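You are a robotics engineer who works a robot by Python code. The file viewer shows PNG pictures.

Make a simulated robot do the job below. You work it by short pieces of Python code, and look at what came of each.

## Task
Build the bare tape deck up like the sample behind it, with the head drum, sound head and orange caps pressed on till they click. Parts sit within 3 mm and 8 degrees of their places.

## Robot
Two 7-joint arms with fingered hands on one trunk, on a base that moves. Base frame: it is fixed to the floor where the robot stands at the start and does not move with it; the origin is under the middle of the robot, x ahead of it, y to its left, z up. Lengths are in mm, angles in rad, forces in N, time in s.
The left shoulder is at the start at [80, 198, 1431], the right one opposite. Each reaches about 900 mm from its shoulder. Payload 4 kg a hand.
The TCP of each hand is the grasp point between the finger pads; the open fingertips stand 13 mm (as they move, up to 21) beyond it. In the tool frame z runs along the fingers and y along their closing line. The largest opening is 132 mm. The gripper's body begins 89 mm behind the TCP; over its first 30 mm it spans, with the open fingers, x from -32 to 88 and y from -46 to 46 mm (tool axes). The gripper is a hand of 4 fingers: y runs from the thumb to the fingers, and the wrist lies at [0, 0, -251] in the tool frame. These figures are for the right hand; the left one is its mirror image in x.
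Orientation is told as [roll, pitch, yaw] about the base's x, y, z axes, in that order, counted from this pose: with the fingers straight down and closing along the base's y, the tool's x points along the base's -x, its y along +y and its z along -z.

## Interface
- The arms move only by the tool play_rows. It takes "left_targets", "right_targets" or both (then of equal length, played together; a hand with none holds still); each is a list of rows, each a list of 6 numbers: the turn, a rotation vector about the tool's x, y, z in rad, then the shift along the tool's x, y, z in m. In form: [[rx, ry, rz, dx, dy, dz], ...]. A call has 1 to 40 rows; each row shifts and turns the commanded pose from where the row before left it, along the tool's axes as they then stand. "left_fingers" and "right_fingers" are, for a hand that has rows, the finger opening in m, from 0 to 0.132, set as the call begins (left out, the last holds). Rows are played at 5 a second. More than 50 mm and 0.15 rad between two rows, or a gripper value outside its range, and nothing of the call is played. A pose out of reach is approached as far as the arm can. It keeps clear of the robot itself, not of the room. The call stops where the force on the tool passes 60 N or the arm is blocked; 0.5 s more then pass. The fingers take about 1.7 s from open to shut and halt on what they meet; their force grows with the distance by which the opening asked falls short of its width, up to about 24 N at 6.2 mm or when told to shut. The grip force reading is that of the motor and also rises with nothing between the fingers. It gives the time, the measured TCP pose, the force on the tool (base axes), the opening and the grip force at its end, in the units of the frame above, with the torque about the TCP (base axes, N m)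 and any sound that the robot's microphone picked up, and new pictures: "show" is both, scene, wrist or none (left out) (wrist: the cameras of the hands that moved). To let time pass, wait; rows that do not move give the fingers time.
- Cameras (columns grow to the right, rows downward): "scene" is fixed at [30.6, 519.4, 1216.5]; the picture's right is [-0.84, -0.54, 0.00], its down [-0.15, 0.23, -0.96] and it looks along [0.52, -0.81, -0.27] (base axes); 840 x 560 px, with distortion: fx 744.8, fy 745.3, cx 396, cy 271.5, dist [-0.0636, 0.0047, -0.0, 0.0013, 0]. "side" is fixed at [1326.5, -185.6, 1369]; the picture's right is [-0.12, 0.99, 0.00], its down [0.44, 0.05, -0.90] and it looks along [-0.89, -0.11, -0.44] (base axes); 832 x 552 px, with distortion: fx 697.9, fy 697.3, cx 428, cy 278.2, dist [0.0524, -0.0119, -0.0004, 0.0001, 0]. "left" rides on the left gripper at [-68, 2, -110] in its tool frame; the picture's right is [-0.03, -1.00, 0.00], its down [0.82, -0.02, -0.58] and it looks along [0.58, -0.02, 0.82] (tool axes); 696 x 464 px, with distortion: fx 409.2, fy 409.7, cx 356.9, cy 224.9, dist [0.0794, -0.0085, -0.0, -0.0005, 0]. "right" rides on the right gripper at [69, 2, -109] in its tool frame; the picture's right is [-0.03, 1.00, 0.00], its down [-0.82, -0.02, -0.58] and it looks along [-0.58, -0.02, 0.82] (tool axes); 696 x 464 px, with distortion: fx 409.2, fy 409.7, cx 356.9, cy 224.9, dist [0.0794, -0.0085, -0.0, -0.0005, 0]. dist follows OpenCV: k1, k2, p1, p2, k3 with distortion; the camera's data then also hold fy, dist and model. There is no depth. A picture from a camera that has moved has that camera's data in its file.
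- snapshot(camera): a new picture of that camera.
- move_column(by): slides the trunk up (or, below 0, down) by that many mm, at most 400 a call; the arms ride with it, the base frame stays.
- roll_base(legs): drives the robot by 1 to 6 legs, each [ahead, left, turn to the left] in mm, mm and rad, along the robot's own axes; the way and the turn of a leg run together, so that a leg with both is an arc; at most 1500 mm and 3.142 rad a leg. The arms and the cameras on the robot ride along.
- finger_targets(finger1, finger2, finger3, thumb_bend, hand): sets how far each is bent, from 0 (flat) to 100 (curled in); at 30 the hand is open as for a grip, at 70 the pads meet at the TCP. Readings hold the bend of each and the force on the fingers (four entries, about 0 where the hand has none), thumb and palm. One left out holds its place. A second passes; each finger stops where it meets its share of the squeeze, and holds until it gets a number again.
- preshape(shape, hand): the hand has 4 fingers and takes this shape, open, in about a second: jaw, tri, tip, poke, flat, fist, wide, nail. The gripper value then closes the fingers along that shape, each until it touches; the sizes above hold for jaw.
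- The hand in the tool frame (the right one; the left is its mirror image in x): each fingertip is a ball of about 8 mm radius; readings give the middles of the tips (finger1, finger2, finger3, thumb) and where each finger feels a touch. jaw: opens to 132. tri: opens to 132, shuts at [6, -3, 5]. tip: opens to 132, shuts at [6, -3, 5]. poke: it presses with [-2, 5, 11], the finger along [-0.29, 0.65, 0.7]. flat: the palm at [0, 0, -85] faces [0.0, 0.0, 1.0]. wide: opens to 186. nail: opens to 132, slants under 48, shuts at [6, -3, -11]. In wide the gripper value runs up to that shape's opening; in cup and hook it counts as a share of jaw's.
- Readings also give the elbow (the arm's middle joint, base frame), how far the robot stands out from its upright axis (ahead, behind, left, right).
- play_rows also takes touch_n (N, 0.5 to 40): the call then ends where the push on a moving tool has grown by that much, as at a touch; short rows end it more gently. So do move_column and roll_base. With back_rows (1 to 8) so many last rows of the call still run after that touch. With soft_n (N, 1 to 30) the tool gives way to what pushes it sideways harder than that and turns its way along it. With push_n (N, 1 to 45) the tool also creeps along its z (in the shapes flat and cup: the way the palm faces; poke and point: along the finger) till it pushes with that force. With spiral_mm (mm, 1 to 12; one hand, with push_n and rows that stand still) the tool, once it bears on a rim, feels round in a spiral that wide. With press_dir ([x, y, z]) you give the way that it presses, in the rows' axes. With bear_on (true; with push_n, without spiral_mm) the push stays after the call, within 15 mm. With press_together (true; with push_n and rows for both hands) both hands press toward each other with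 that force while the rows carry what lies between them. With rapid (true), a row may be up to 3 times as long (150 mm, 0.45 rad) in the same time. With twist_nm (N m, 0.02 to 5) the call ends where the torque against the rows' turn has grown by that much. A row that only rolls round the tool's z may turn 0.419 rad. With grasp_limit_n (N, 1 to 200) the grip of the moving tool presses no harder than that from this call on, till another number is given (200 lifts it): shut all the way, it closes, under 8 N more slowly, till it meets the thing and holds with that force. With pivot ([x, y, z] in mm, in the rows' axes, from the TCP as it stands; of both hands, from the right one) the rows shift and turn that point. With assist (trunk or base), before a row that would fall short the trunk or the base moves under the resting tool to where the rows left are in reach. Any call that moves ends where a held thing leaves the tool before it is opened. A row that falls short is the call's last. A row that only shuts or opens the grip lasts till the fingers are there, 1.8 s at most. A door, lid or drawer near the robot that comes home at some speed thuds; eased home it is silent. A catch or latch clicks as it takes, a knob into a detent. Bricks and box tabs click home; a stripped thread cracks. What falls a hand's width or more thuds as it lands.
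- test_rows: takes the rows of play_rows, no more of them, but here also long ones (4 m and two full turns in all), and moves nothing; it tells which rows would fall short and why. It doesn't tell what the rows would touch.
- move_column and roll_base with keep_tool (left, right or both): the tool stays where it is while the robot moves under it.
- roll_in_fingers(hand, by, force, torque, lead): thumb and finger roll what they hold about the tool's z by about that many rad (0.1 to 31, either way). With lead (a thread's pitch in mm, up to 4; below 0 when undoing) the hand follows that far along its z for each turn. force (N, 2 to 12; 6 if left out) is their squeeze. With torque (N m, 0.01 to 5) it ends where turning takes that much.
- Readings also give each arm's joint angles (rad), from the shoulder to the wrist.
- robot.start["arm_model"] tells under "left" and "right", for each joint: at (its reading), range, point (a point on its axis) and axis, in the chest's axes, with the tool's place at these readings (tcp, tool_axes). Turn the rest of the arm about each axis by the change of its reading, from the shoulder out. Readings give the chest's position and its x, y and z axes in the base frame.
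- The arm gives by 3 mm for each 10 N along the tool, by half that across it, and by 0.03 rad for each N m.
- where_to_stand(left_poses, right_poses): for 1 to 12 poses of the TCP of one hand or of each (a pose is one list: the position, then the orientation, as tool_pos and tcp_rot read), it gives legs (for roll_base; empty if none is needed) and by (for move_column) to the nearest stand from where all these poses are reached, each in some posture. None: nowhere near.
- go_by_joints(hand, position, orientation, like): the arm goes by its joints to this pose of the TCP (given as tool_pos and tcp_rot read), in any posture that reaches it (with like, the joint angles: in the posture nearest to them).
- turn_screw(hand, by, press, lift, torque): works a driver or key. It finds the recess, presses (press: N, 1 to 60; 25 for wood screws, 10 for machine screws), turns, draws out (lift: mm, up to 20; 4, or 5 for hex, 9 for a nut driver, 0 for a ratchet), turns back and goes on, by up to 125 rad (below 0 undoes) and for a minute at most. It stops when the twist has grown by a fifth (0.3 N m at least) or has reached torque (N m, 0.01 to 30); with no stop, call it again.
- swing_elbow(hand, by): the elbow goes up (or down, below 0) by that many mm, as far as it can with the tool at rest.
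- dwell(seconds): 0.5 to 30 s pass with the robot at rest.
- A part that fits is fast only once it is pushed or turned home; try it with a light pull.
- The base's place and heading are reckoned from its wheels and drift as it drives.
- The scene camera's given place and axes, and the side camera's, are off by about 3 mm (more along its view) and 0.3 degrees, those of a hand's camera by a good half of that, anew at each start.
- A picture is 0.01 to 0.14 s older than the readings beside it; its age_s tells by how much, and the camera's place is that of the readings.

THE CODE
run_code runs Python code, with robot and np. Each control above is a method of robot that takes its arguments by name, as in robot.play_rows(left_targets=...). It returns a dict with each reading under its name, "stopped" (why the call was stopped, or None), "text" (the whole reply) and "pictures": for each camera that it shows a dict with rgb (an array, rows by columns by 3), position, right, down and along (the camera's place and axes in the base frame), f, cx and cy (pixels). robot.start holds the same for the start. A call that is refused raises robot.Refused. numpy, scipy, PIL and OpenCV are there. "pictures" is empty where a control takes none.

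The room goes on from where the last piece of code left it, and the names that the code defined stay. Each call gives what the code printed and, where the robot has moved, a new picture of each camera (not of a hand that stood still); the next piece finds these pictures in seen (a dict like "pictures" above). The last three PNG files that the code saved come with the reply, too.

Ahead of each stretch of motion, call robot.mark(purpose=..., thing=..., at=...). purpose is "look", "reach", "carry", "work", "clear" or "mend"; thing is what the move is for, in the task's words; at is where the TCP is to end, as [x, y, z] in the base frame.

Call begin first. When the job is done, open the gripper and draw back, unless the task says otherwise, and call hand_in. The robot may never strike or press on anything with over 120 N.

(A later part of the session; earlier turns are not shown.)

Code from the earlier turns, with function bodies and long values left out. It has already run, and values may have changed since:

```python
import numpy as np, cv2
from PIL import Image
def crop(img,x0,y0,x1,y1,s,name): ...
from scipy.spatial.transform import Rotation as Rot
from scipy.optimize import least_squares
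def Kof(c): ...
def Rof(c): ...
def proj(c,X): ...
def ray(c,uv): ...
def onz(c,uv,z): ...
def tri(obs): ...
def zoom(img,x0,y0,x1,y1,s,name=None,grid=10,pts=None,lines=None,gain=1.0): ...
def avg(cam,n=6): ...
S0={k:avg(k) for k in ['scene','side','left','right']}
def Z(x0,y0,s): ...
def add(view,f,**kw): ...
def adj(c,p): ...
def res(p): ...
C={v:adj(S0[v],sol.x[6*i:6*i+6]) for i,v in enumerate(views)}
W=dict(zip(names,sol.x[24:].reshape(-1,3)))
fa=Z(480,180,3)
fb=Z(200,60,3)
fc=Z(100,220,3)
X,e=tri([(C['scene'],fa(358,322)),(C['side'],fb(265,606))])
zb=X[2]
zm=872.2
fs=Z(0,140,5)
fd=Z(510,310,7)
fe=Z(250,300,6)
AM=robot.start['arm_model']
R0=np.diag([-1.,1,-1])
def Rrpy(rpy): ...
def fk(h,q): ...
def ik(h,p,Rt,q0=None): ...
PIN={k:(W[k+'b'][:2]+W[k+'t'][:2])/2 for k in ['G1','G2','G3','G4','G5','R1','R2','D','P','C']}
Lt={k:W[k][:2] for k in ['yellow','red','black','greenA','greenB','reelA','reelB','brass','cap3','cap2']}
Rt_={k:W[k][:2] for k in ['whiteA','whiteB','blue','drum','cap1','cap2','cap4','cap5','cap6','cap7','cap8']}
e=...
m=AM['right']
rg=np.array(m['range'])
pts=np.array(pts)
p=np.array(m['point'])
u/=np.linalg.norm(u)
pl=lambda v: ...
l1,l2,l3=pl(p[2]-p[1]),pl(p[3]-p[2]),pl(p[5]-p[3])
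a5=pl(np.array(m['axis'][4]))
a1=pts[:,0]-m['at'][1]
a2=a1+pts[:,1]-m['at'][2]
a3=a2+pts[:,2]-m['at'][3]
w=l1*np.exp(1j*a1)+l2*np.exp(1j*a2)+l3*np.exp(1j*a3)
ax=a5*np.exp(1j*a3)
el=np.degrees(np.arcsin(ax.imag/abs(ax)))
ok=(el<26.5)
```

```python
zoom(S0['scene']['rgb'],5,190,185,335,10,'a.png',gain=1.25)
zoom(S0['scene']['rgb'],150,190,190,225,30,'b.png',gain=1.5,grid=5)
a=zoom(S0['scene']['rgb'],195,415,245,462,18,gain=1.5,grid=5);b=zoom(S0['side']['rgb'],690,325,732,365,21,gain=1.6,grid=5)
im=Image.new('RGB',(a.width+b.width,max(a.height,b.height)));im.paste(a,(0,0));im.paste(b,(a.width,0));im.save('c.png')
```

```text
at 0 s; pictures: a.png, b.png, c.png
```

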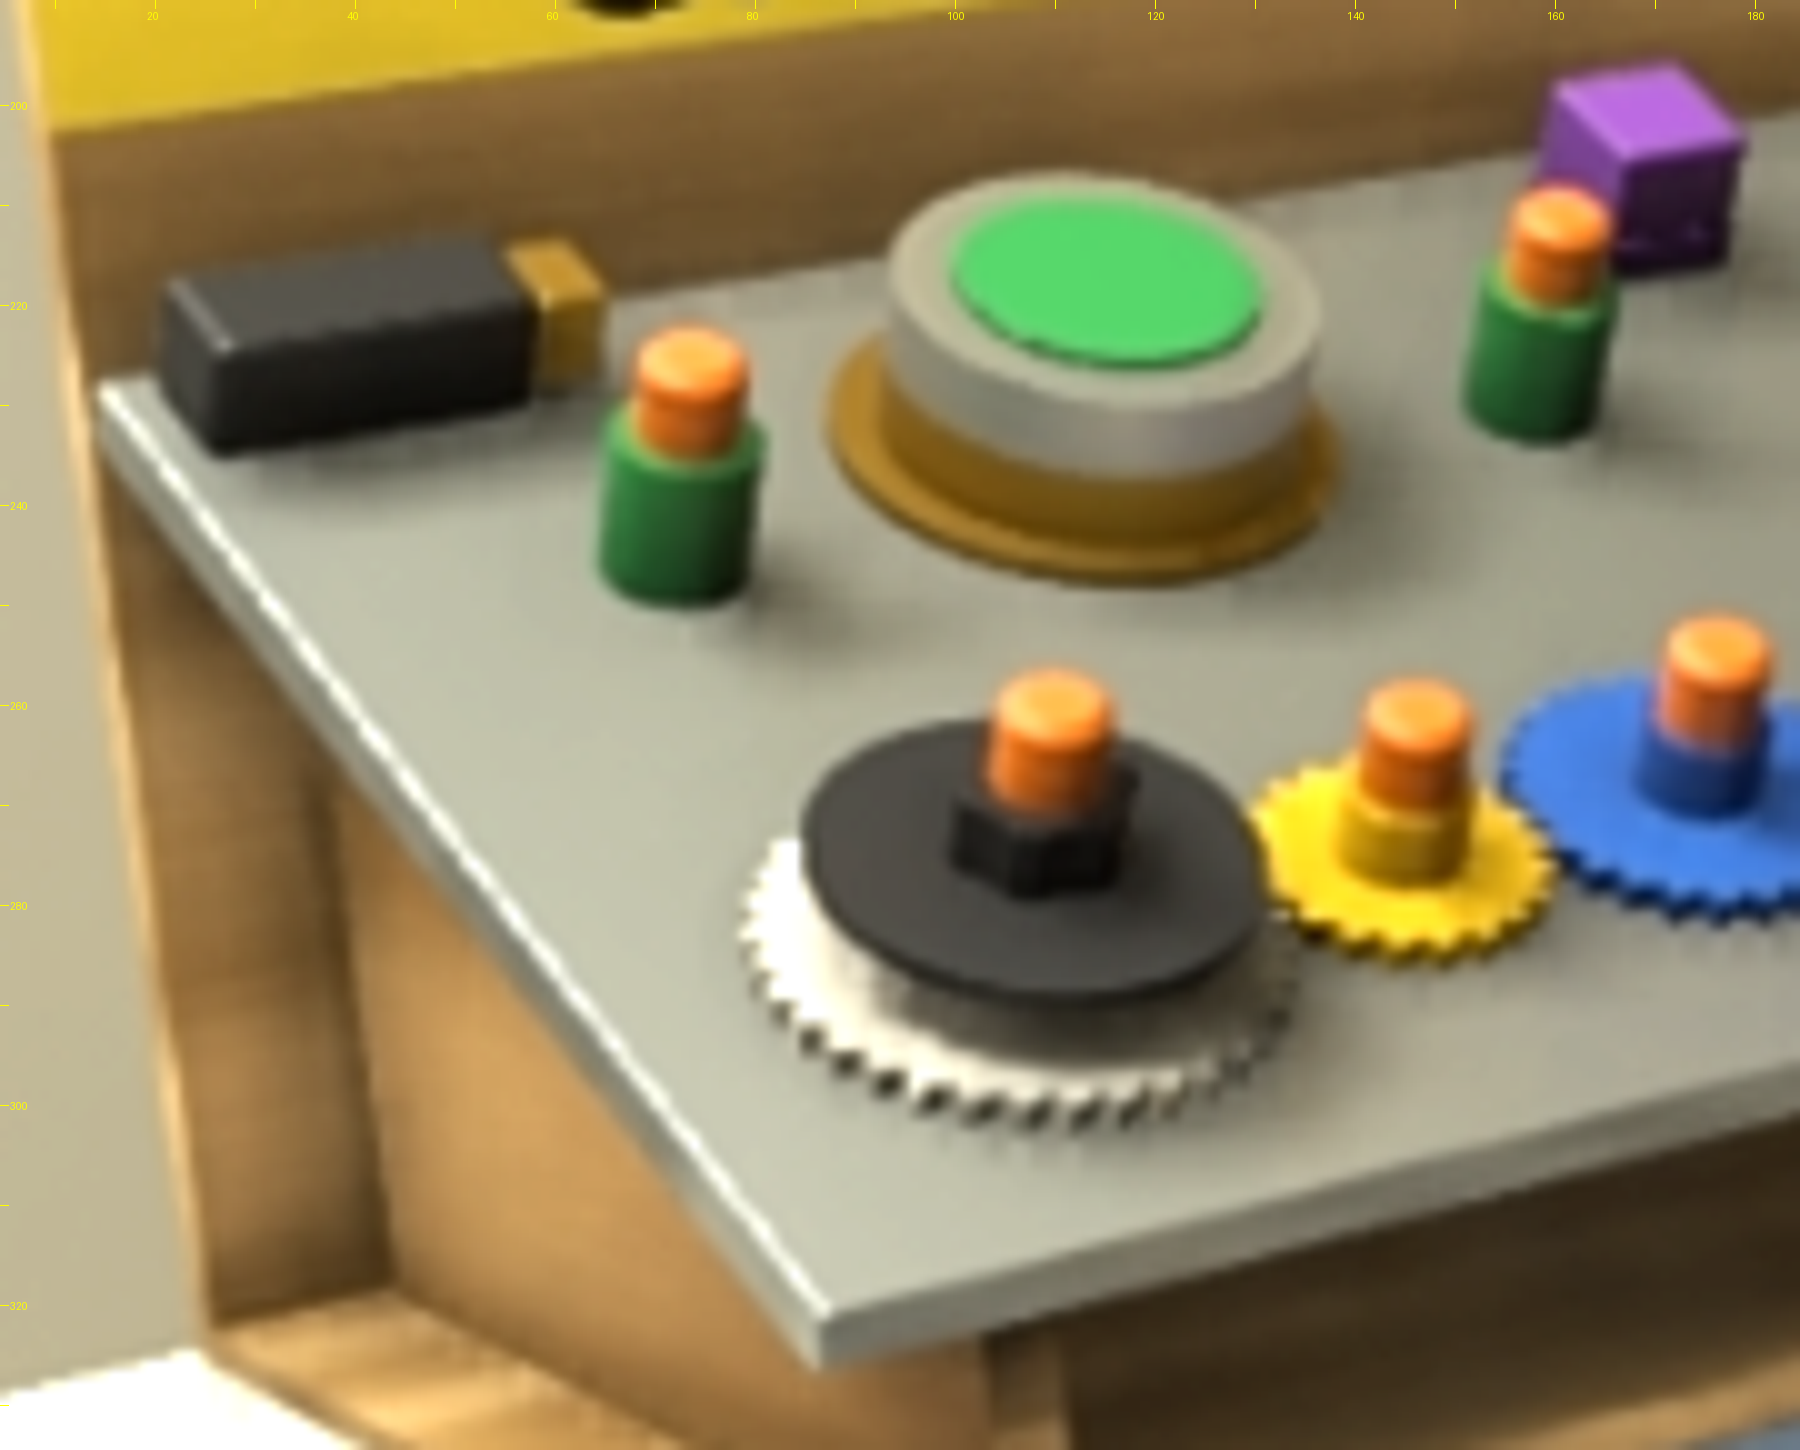

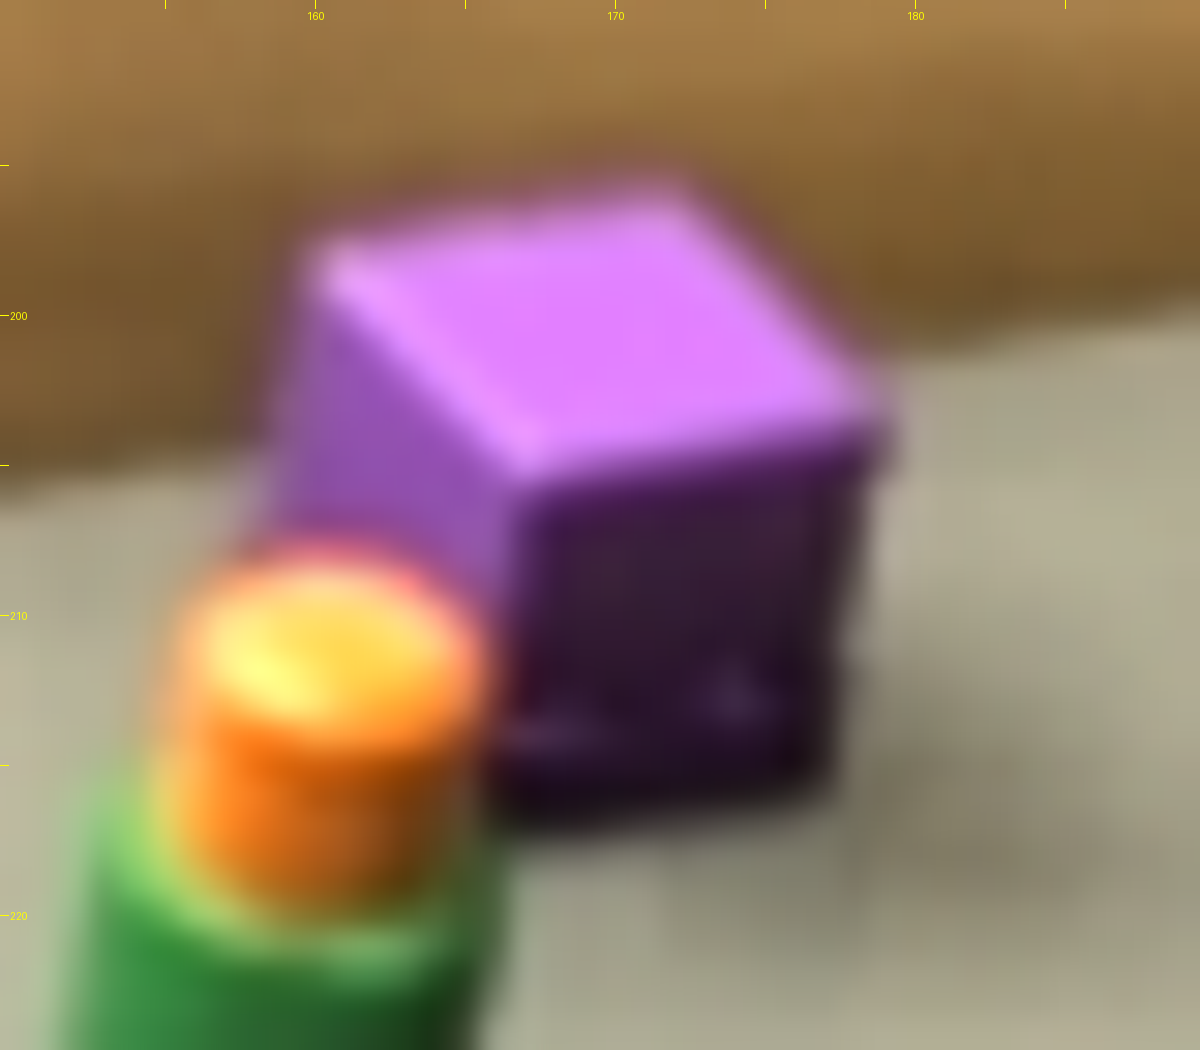

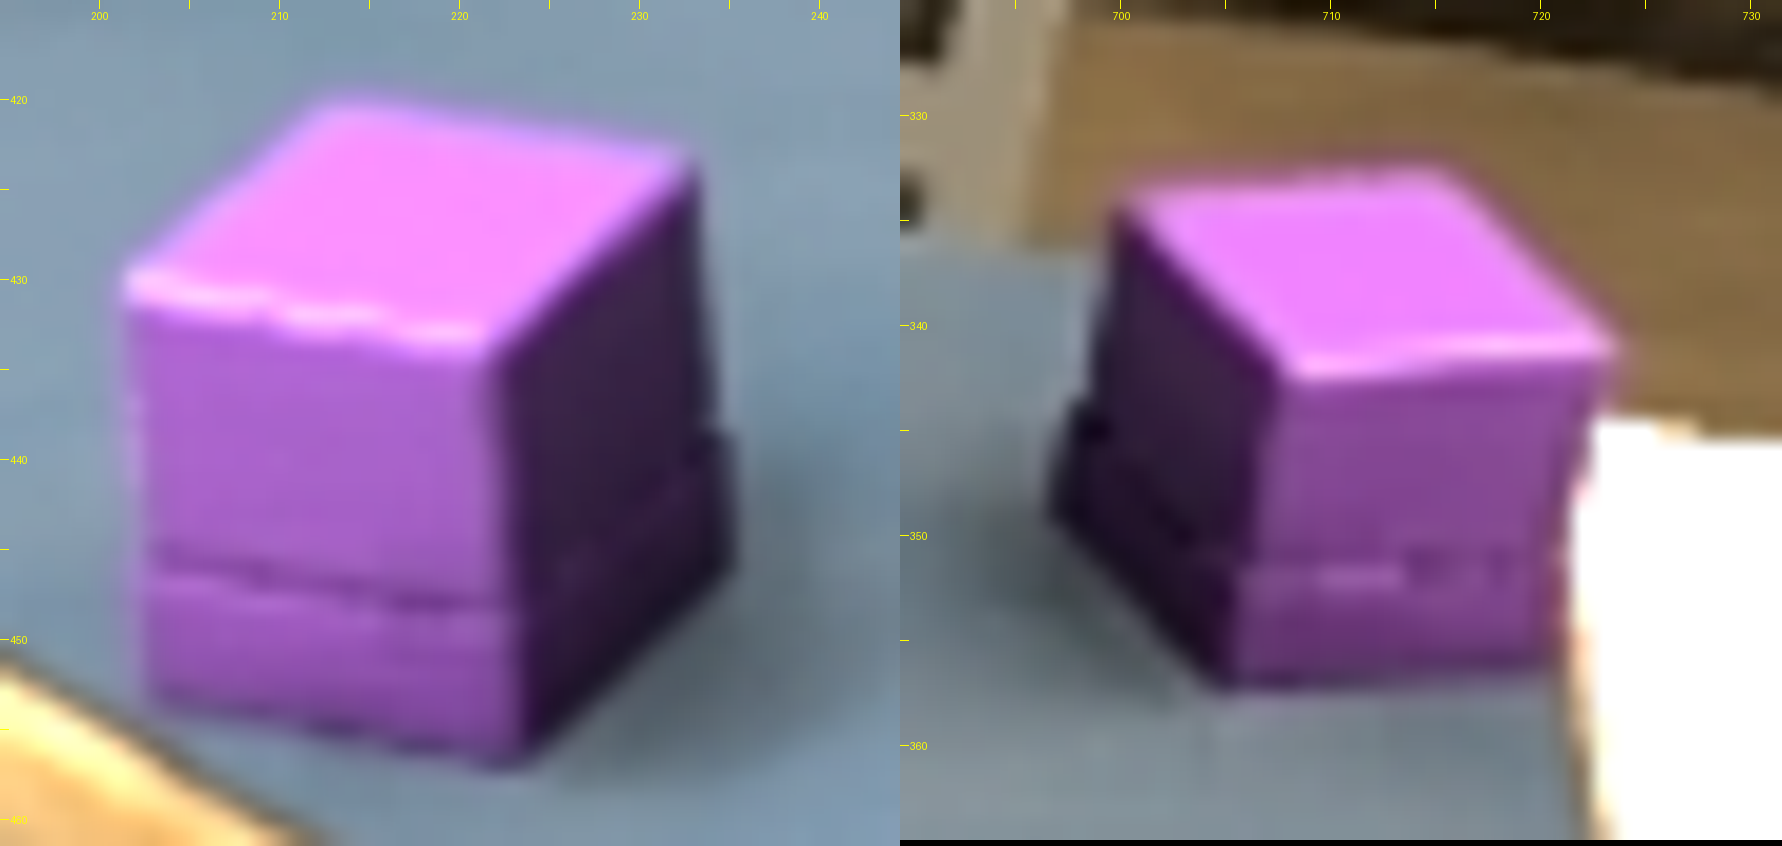

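```python
# deck frame: origin centre, u along depth (away), v to the left
cor=np.array([W['NL'][:2],W['NR'][:2],W['FL'][:2]])
th=np.arctan2(*( (W['NL']-W['NR'])[[1,0]]))-np.pi/2; print('deck yaw',th,np.arctan2(*((W['FL']-W['NL'])[[1,0]])))
Rd=Rot.from_euler('z',th).as_matrix();cd=np.r_[(W['NR'][:2]+W['FL'][:2])/2,880.2]
PD={k:(Rd.T@(np.r_[v,880.2]-cd))[:2] for k,v in PIN.items()}
for k,v in PD.items(): print(k,v)
fa=Z(5,190,10)
obs=[('scene',[-105,150,0],fa(825,1320)),('scene',[105,150,0],fa(98,385)),('scene',[-105,-150,0],Z(140,185,10)(1372,878))]
caps=[('G1','scene',fa(1052,705)),('G2','scene',fa(1418,712)),('G3','scene',fa(1718,648)),('R1','scene',fa(692,358)),('R2','scene',fa(1560,213)),('P','scene',Z(140,185,10)(668,172)),
('G1','side',Z(510,310,7)(971,908)),('G2','side',Z(510,310,7)(506,938)),('G3','side',Z(510,310,7)(141,870)),('G4','side',Z(250,300,6)(1406,757)),('G5','side',Z(250,300,6)(1101,611))]
hk={'G1':0,'G5':0,'G2':1,'G3':1,'G4':1,'R1':2,'R2':2,'P':2}
def sp(p,x): return Rot.from_rotvec(p[3:6]).as_matrix()@np.array(x,float)+p[:3]
def r(p):
    o=[]
    for v,x,uv in obs:o+=list(proj(C[v],sp(p,x))[0]-uv)
    for k,v,uv in caps:o+=list(proj(C[v],sp(p,[*PD[k],p[6+hk[k]]]))[0]-uv)
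    return np.array(o)
s=least_squares(r,np.r_[870,-160,960,(Rot.from_euler('z',th)*Rot.from_euler('y',-.45)).as_rotvec(),39,25,31]);SP=s.x
print(SP,Rot.from_rotvec(SP[3:6]).as_euler('xyz'),s.fun)
def onsample(uv,h):
    R=Rot.from_rotvec(SP[3:6]).as_matrix();o=R.T@(C['scene']['position']-SP[:3]);d=R.T@ray(C['scene'],uv);return o+d*(h-o[2])/d[2]
for h in (22,23,24,25,26): print('drum top',h,onsample(fa(1106,278),h))
fb=Z(150,190,30)
for h in (21,22,23): print(h,[onsample(fb(*p),h) for p in [(315,250),(680,190),(885,410),(520,480)]])
print('base',[onsample(fb(*p),0) for p in [(835,800),(520,845)]])
def boxl(c,sx,sy,z0,z1):
    q=[(c[0]+a*sx/2,c[1]+b*sy/2) for a,b in [(1,1),(1,-1),(-1,-1),(-1,1),(1,1)]]
    return [[(*p,z0) for p in q],[(*p,z1) for p in q]]+[[(*p,z0),(*p,z1)] for p in q[:4]]
L=[proj(C['scene'],[sp(SP,x) for x in l]) for l in boxl(PD['S'],21,21,0,22)]
zoom(S0['scene']['rgb'],150,190,190,225,30,'b.png',gain=1.5,grid=5,lines=L)
print('sample head',sp(SP,[*PD['S'],11]),'corners',[sp(SP,[a,b,0]) for a in(-105,105) for b in (-150,150)])
```

```text
deck yaw -0.15838705443760714 -0.15989277692141515
G1 [-51.81  96.68]
G2 [-51.21  42.45]
G3 [-51.52  -3.96]
G4 [-51.46 -46.01]
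G5 [-51.51 -96.28]
R1 [42.79 98.6 ]
R2 [ 42.9  -34.29]
D [52.67 32.19]
P [  46.8  -116.43]
C [  46.68 -101.73]
S [ 79.08 -72.27]
[ 875.35 -162.04  956.86   -0.03   -0.44   -0.15   44.77   30.67   35.09] [-0.   -0.44 -0.16] [ 0.24  0.42  0.06 -0.06  0.3  -0.3   0.77 -0.63  0.29 -0.88  0.52 -0.82  0.15  0.11  0.31  0.    0.12 -0.02  0.13  0.17  0.46  0.37  0.24  0.45  0.37  0.32
  0.42  0.33]
drum top 22 [62.56 26.02 22.  ]
drum top 23 [61.25 26.86 23.  ]
drum top 24 [59.95 27.69 24.  ]
drum top 25 [58.64 28.53 25.  ]
drum top 26 [57.33 29.36 26.  ]
21 [array([ 93.62, -65.53,  21.  ]), array([ 94.  , -87.23,  21.  ]), array([ 72.71, -86.36,  21.  ]), array([ 71.78, -64.38,  21.  ])]
22 [array([ 92.26, -64.54,  22.  ]), array([ 92.64, -86.21,  22.  ]), array([ 71.39, -85.35,  22.  ]), array([ 70.46, -63.4 ,  22.  ])]
23 [array([ 90.9 , -63.56,  23.  ]), array([ 91.28, -85.2 ,  23.  ]), array([ 70.07, -84.33,  23.  ]), array([ 69.14, -62.42,  23.  ])]
base [array([ 68.43, -84.88,   0.  ]), array([ 69.24, -66.76,   0.  ])]
sample head [ 930.06 -243.79 1000.69] corners [array([ 758.33, -295.49,  911.9 ]), array([804.92,   0.87, 911.86]), array([ 945.78, -324.95, 1001.87]), array([ 992.37,  -28.59, 1001.83])]
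at 0 s; pictures: b.png
```

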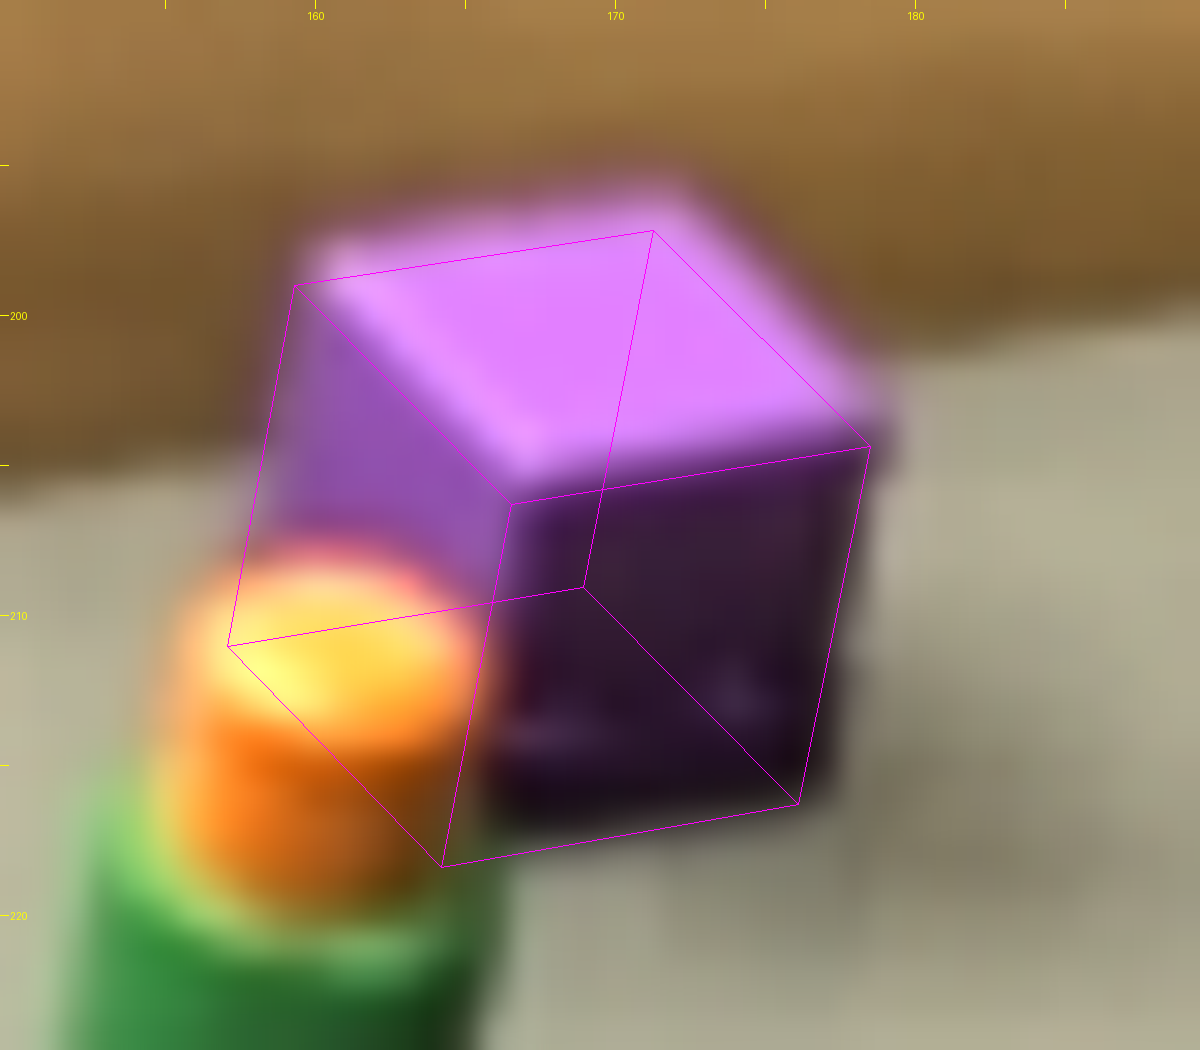

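```python
ST={}
def upd(r):
    global LAST
    LAST=r
    for k,v in r.items():
        if k not in('pictures','text'): ST[k]=v
    return r
upd(robot.start)
def pose(h): return np.array(ST[h+'_tool_pos'],float),Rrpy(ST[h+'_tcp_rot'])
def rep(r,hs=('left','right')):
    print('t',r.get('time_s'),'stopped',r['stopped'])
    for h in hs:
        print(h,*[f"{k}={ST[h+'_'+k]}" for k in('tool_pos','tcp_rot','contact_force','ft_torque','width','grasp_force','finger forces','fingertips','joint angles')])
    for k in r:
        if k not in robot.start: print('  >>',k,r[k])
h0=0.006;hd=-0.28;t=hd-h0
V=np.array([[np.sin(t)/t,-(1-np.cos(t))/t],[(1-np.cos(t))/t,np.sin(t)/t]])
al=np.linalg.solve(V,Rot.from_euler('z',-h0).as_matrix()[:2,:2]@np.array([70,-178.]));print(al)
robot.mark(purpose='reach',thing='brass drum base and head drum',at=[572,-70,987])
r=upd(robot.roll_base(legs=[[float(al[0]),float(al[1]),t]],keep_tool='left'))
print(r['text'])
```

```text
[  93.97 -167.34]
time_s: 3.4
left_tool_pos: [573.4, -67.3, 987.6]
left_tcp_rot: [0.004, -0.001, -0.001]
left_contact_force: [0.1, 0.3, 1.0]
left_ft_torque: [0.02, -0.01, 0.0]
left_width: 131.8
left_grasp_force: 0.2
left_shape: jaw
left_bend: [30.0, 30.0, 30.0, 30.0]
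left_finger forces: [0.1, 0.1, 0.0, 0.0, 0.0, 0.0]
left_fingertips: [[-18.0, 74.8, 5.1], [17.8, 74.4, 4.9], [18.0, -73.8, 5.5], [-18.2, -74.8, 5.6]]
left_joint angles: [-0.234, 0.476, -0.14, 1.714, 1.887, 2.812, -2.449]
left_elbow: [303.9, 37.1, 1131.3]
right_tool_pos: [262.6, -487.4, 986.2]
right_tcp_rot: [0.002, 0.001, -0.142]
right_contact_force: [-0.8, 0.6, -0.3]
right_ft_torque: [0.0, 0.05, 0.0]
right_width: 131.7
right_grasp_force: 0.0
right_shape: jaw
right_bend: [30.0, 30.0, 30.0, 30.0]
right_finger forces: [0.0, 0.1, 0.0, 0.1, 0.1, 0.0]
right_fingertips: [[17.8, 73.8, 5.7], [-17.9, 73.7, 5.1], [-17.7, -73.9, 5.4], [17.9, -74.2, 4.4]]
right_joint angles: [0.721, -0.668, 0.885, 1.805, 1.97, 2.726, -0.321]
right_elbow: [70.7, -264.3, 1137.6]
trunk travel left (down, up): [-836.0, 4.0]
robot x, y, heading: [42.7, -83.9, -0.142]
stands out: [618.0, 275.0, 280.0, 450.0]
chest position: [42.1, -86.7, 1426.8]
chest axes: [[0.99, -0.141, -0.0013], [0.141, 0.99, -0.0001], [0.0013, -0.0001, 1.0]]
cut short: leg 1
at 3 s; pictures: scene, right, side
```

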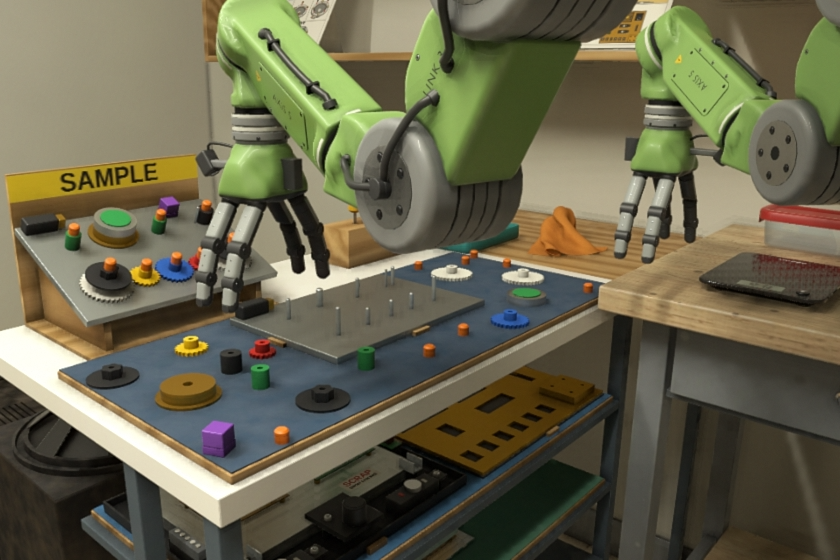

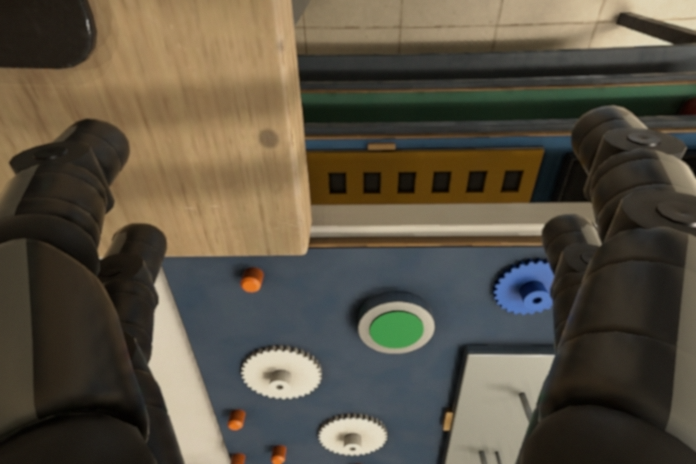

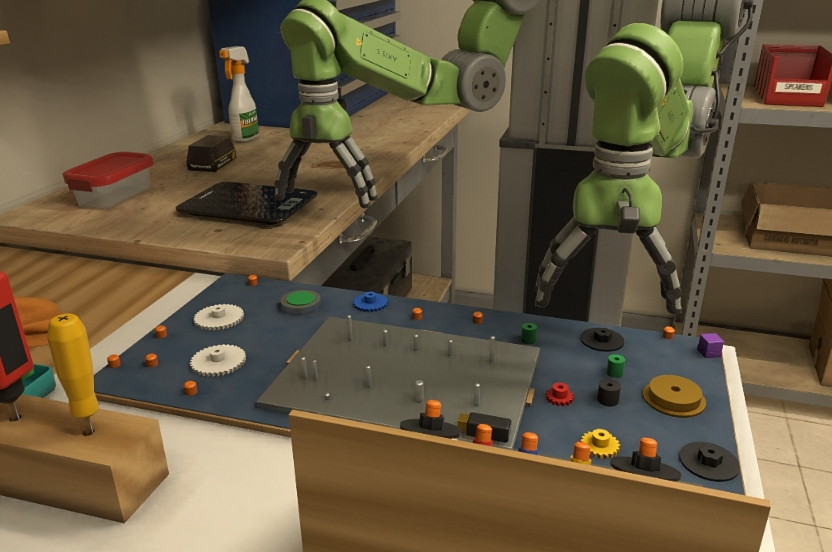

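```python
def Ryaw(y): return Rrpy([0,0,y])
def rows_from(p0,R0_,poses):
    rows=[];p=p0;R=R0_
    for q,Rq in poses:
        rows.append([*map(float,Rot.from_matrix(R.T@Rq).as_rotvec()),*map(float,R.T@(q-p)/1000)]);p,R=q,Rq
    return rows
def trows(h,lst,**kw):
    p,R=pose(h)
    r=robot.test_rows(**{h+'_targets':rows_from(p,R,[(np.array(x[:3],float),Ryaw(x[3])) for x in lst])},**kw);print(r['text']);return r
def equiv(x,b,dz):
    # the pose that, seen from the robot as it stands now, looks like x seen from stand b
    c=ST['robot x, y, heading'];q=Rot.from_euler('z',c[2]-b[2]).as_matrix()[:2,:2]@(np.array(x[:2])-b[:2])+c[:2]
    return [*q,x[2]-dz,x[3]+c[2]-b[2]]
b=np.array([70,-178,-.28])
trows('left',[[520,-50,987,0]])
trows('left',[[611,19,935,1.41]])
for dz in (0,-60,-115):
    print('dz',dz)
    trows('left',[equiv(x,b,dz) for x in [[611,19,935,1.41],[611,19,890,1.41],[666,-279,940,1.41],[666,-279,895,1.41],[463,38,930,1.41],[463,38,885,1.41],[676,-386,930,1.41],[676,-386,895,1.41],[484,-52,940,1.41]]])
```

```text
every row is in reach
left fingertips at the last pose, as now bent (base frame): [[536.0, 24.0, 982.0], [500.0, 24.0, 982.0], [500.0, -124.0, 982.0], [536.0, -124.0, 982.0]]
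every row is in reach
left fingertips at the last pose, as now bent (base frame): [[539.0, 49.0, 930.0], [533.0, 13.0, 930.0], [679.0, -11.0, 930.0], [685.0, 25.0, 930.0]]
dz 0
left hand would fall short: row 7, 8 (row 7: the arm is stretched; short by 3.0 mm and 0.0 rad; another posture of the arm reaches the last pose; with assist the robot looks for a place from which the rows are in reach)
left fingertips at the last pose, as now bent (base frame): [[360.0, 118.0, 935.0], [359.0, 82.0, 935.0], [507.0, 78.0, 935.0], [508.0, 114.0, 935.0]]
dz -60
every row is in reach
left fingertips at the last pose, as now bent (base frame): [[360.0, 118.0, 995.0], [359.0, 82.0, 995.0], [507.0, 78.0, 995.0], [508.0, 114.0, 995.0]]
dz -115
left hand would fall short: row 5, 9 (row 5: the arm would meet the robot's body; short by 78.0 mm and 0.0 rad; no clear posture reaches the last pose from here; it does with the base 71.0 mm ahead and 71.0 to the left; it does with the tool turned by [0.0, -0.262, 0.0] rad about the base axes; with assist the robot looks for a place from which the rows are in reach)
left fingertips at the last pose, as now bent (base frame): [[360.0, 118.0, 1050.0], [359.0, 82.0, 1050.0], [507.0, 78.0, 1050.0], [508.0, 114.0, 1050.0]]
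at 3 s; pictures: scene, side
```

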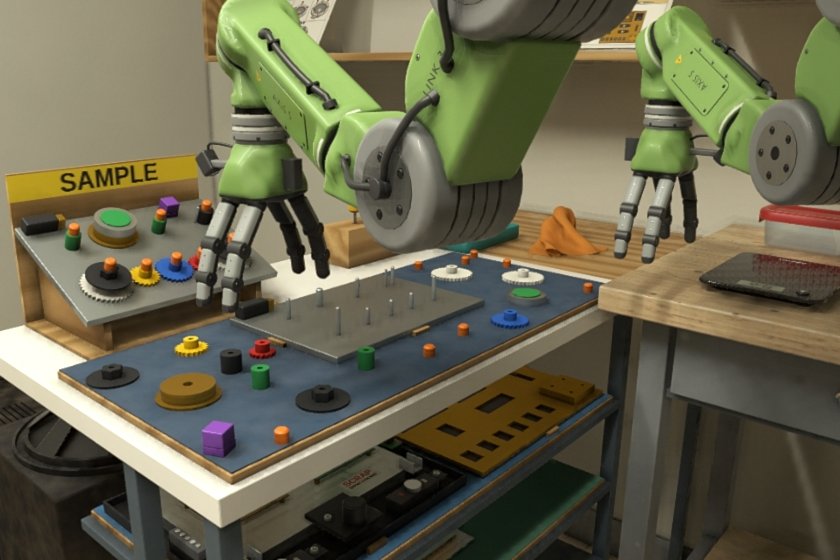

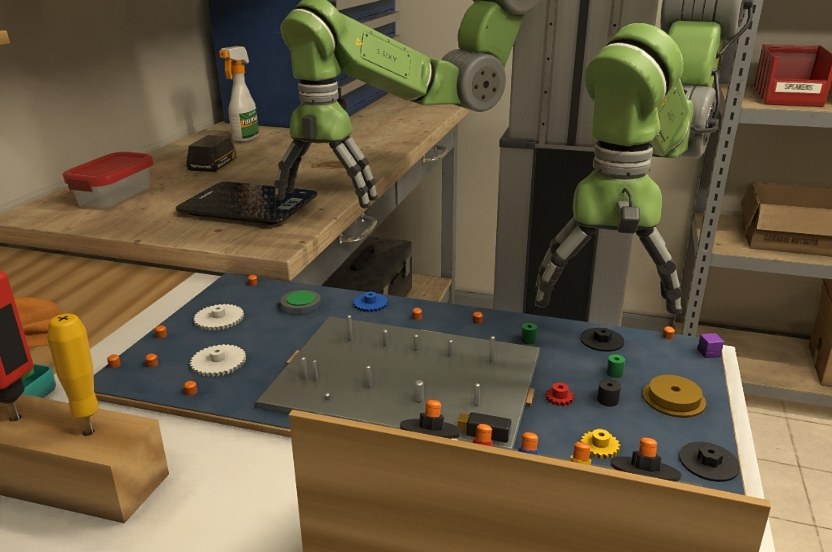

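```python
from scipy.spatial.transform import Slerp
def curve(pts,rad=25):
    pts=[np.array(p,float) for p in pts];out=[pts[0]]
    for i in range(1,len(pts)-1):
        a,b,c=pts[i-1],pts[i],pts[i+1];la,lc=np.linalg.norm(b-a),np.linalg.norm(c-b)
        if la<1e-6 or lc<1e-6: continue
        ra=min(rad,la*(0.5 if i>1 else 0.7));rc=min(rad,lc*(0.5 if i<len(pts)-2 else 0.7))
        s=b+(a-b)/la*ra;e=b+(c-b)/lc*rc
        for t in np.linspace(0,1,12): out.append((1-t)**2*s+2*t*(1-t)*b+t*t*e)
    out.append(pts[-1]);return np.array(out)
def prof(n):
    t=(np.arange(n)+.5)/n;v=np.minimum(1,np.minimum(t,1-t)/.3);v=np.sin(v*np.pi/2);return np.cumsum(v)/v.sum()
def plan(h,wps,Rg=None,step=38,n=None,rad=25,start=None,rot=(0,1)):
    p0,Ra=start if start else CMD.get(h) or pose(h)
    Rg=Ra if Rg is None else Rg
    c=curve([p0]+list(wps),rad);s=np.r_[0,np.cumsum(np.linalg.norm(np.diff(c,axis=0),axis=1))];L=s[-1]
    rv=Rot.from_matrix(Ra.T@Rg).as_rotvec();A=np.linalg.norm(rv)
    fr=lambda f:np.clip((f-rot[0])/(rot[1]-rot[0]),0,1)
    k=n or 1
    while True:
        f=prof(k)
        if np.diff(np.r_[0,f]).max()*L<=step and np.diff(np.r_[0,fr(f)]).max()*A<=.14: break
        k+=1
    poses=[(np.array([np.interp(x*L,s,c[:,j]) for j in range(3)]) if L>1e-9 else p0,Ra@Rot.from_rotvec(rv*fr(x)).as_matrix()) for x in f]
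    return rows_from(p0,Ra,poses),poses[-1]
CMD={}
LOG=[]
def play(rows,fingers={},ends={},quiet=False,**kw):
    n=max(len(v) for v in rows.values());a={}
    for h,v in rows.items(): a[h+'_targets']=v+[[0.]*6]*(n-len(v))
    for h,w in fingers.items(): a[h+'_fingers']=w/1000
    r=upd(robot.play_rows(**a,**kw));LOG.append(r['text'])
    for h in rows: CMD.pop(h,None)
    if not quiet:
        rep(r,list(rows))
        for h,e in ends.items(): print('  err',h,pose(h)[0]-e[0])
    return r
def go(h,wps,yaw=None,w=None,step=38,n=None,rad=25,R=None,rot=(0,1),hold=0,**kw):
    rows,e=plan(h,wps,R if R is not None else (None if yaw is None else Ryaw(yaw)),step,n,rad,rot=rot)
    return play({h:rows+[[0.]*6]*hold},{} if w is None else {h:w},{h:e},**kw)
YL=1.41;YR=1.41
robot.mark(purpose='reach',thing='brass drum base',at=[611,19,930])
r=go('left',[[611,19,930]],YL,w=66)
print(r['text'])
```

```text
t 7.0 stopped None
left tool_pos=[609.5, 17.9, 929.4] tcp_rot=[-0.004, -0.001, 1.409] contact_force=[-0.6, -0.9, 0.7] ft_torque=[-0.01, 0.03, 0.03] width=65.7 grasp_force=0.2 finger forces=[0.0, 0.0, 0.1, 0.0, 0.1, 0.0] fingertips=[[-18.1, 39.4, 5.9], [18.9, 39.5, 5.8], [17.8, -39.7, 6.6], [-17.8, -41.1, 6.6]] joint angles=[-0.03, 0.49, -0.194, 1.567, 2.255, 2.365, -0.876]
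  >> left joints allow a turn about the tool's z of [2.094, -3.84]
  err left [-1.5 -1.1 -0.6]
time_s: 7.0
left_tool_pos: [609.5, 17.9, 929.4]
left_tcp_rot: [-0.004, -0.001, 1.409]
left_contact_force: [-0.6, -0.9, 0.7]
left_ft_torque: [-0.01, 0.03, 0.03]
left_width: 65.7
left_grasp_force: 0.2
left_shape: jaw
left_bend: [50.0, 50.0, 50.0, 50.0]
left_finger forces: [0.0, 0.0, 0.1, 0.0, 0.1, 0.0]
left_fingertips: [[-18.1, 39.4, 5.9], [18.9, 39.5, 5.8], [17.8, -39.7, 6.6], [-17.8, -41.1, 6.6]]
left_joint angles: [-0.03, 0.49, -0.194, 1.567, 2.255, 2.365, -0.876]
left_elbow: [307.3, 70.1, 1128.7]
right_tool_pos: [263.0, -487.7, 985.9]
right_tcp_rot: [0.002, 0.001, -0.142]
right_contact_force: [0.4, 0.0, 0.5]
right_ft_torque: [0.02, -0.01, -0.02]
right_width: 131.7
right_grasp_force: 0.1
right_shape: jaw
right_bend: [30.0, 30.0, 30.0, 30.0]
right_finger forces: [0.1, 0.1, 0.0, 0.0, 0.0, 0.0]
right_fingertips: [[17.8, 73.8, 5.7], [-17.9, 73.7, 5.1], [-17.7, -73.9, 5.4], [17.9, -74.2, 4.4]]
right_joint angles: [0.721, -0.668, 0.885, 1.805, 1.97, 2.726, -0.321]
right_elbow: [70.7, -264.3, 1137.6]
left joints allow a turn about the tool's z of: [2.094, -3.84]
trunk travel left (down, up): [-836.0, 4.0]
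robot x, y, heading: [42.7, -83.9, -0.142]
stands out: [620.0, 275.0, 278.0, 450.0]
chest position: [42.6, -87.2, 1426.8]
chest axes: [[0.99, -0.141, -0.0018], [0.141, 0.99, 0.0003], [0.0017, -0.0005, 1.0]]
at 7 s; pictures: scene, left, side
```

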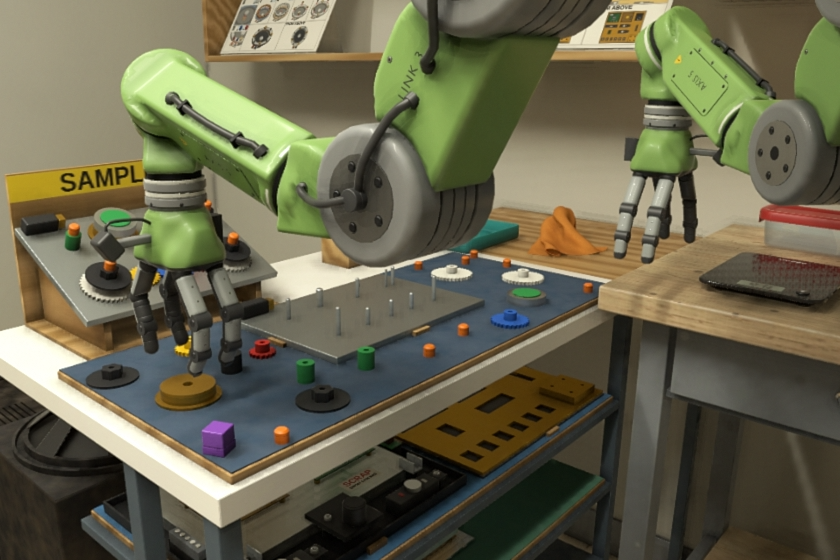

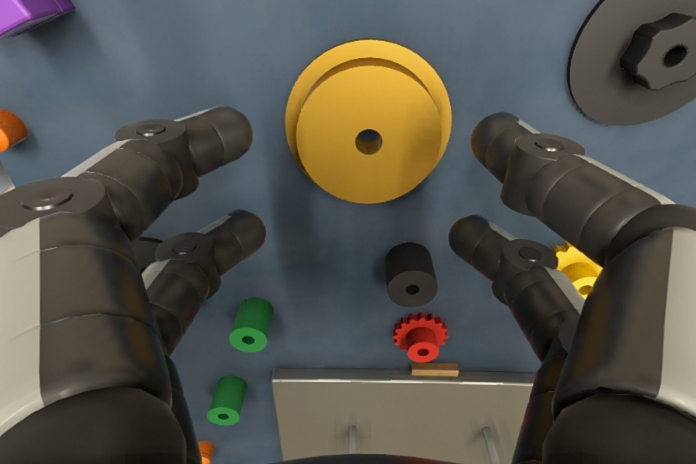

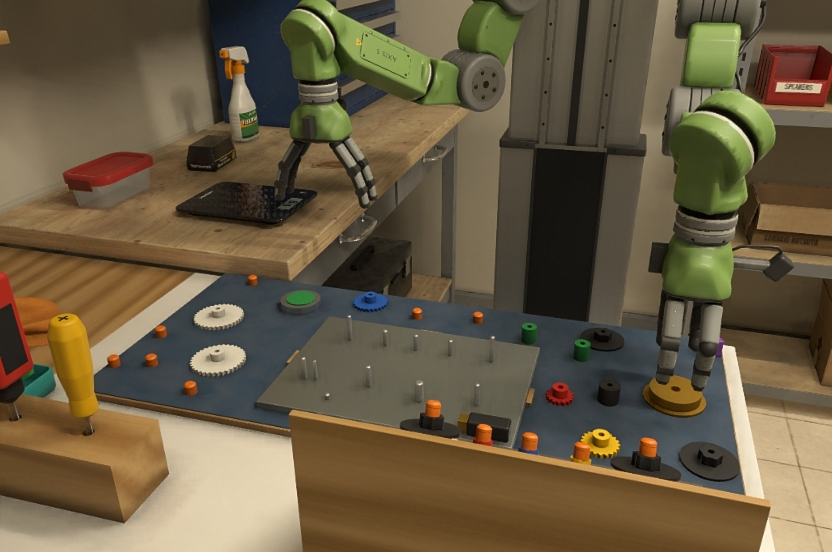

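```python
S1={k:avg(k,4) for k in ['scene','side','left','right']}
for k in('scene','side'):
    d=np.abs(S1[k]['rgb'].astype(int)-S0[k]['rgb']).max(2)
    Image.fromarray(np.clip(d*4,0,255).astype(np.uint8)).save('d_'+k+'.png')
zoom(S1['left']['rgb'],200,20,520,440,4,'c.png')
print(tri([(C['scene'],(305.3,362.3)),(C['side'],(582.5,342.5))]))
print(S1['left']['position'],S1['left']['along'])
```

```text
(array([531.6 , -82.83, 892.1 ]), [array([ 0., -0.]), array([0., 0.])])
[ 617.4   85.7 1039.7] [-0.08 -0.57 -0.82]
at 7 s; pictures: d_scene.png, d_side.png, c.png
```

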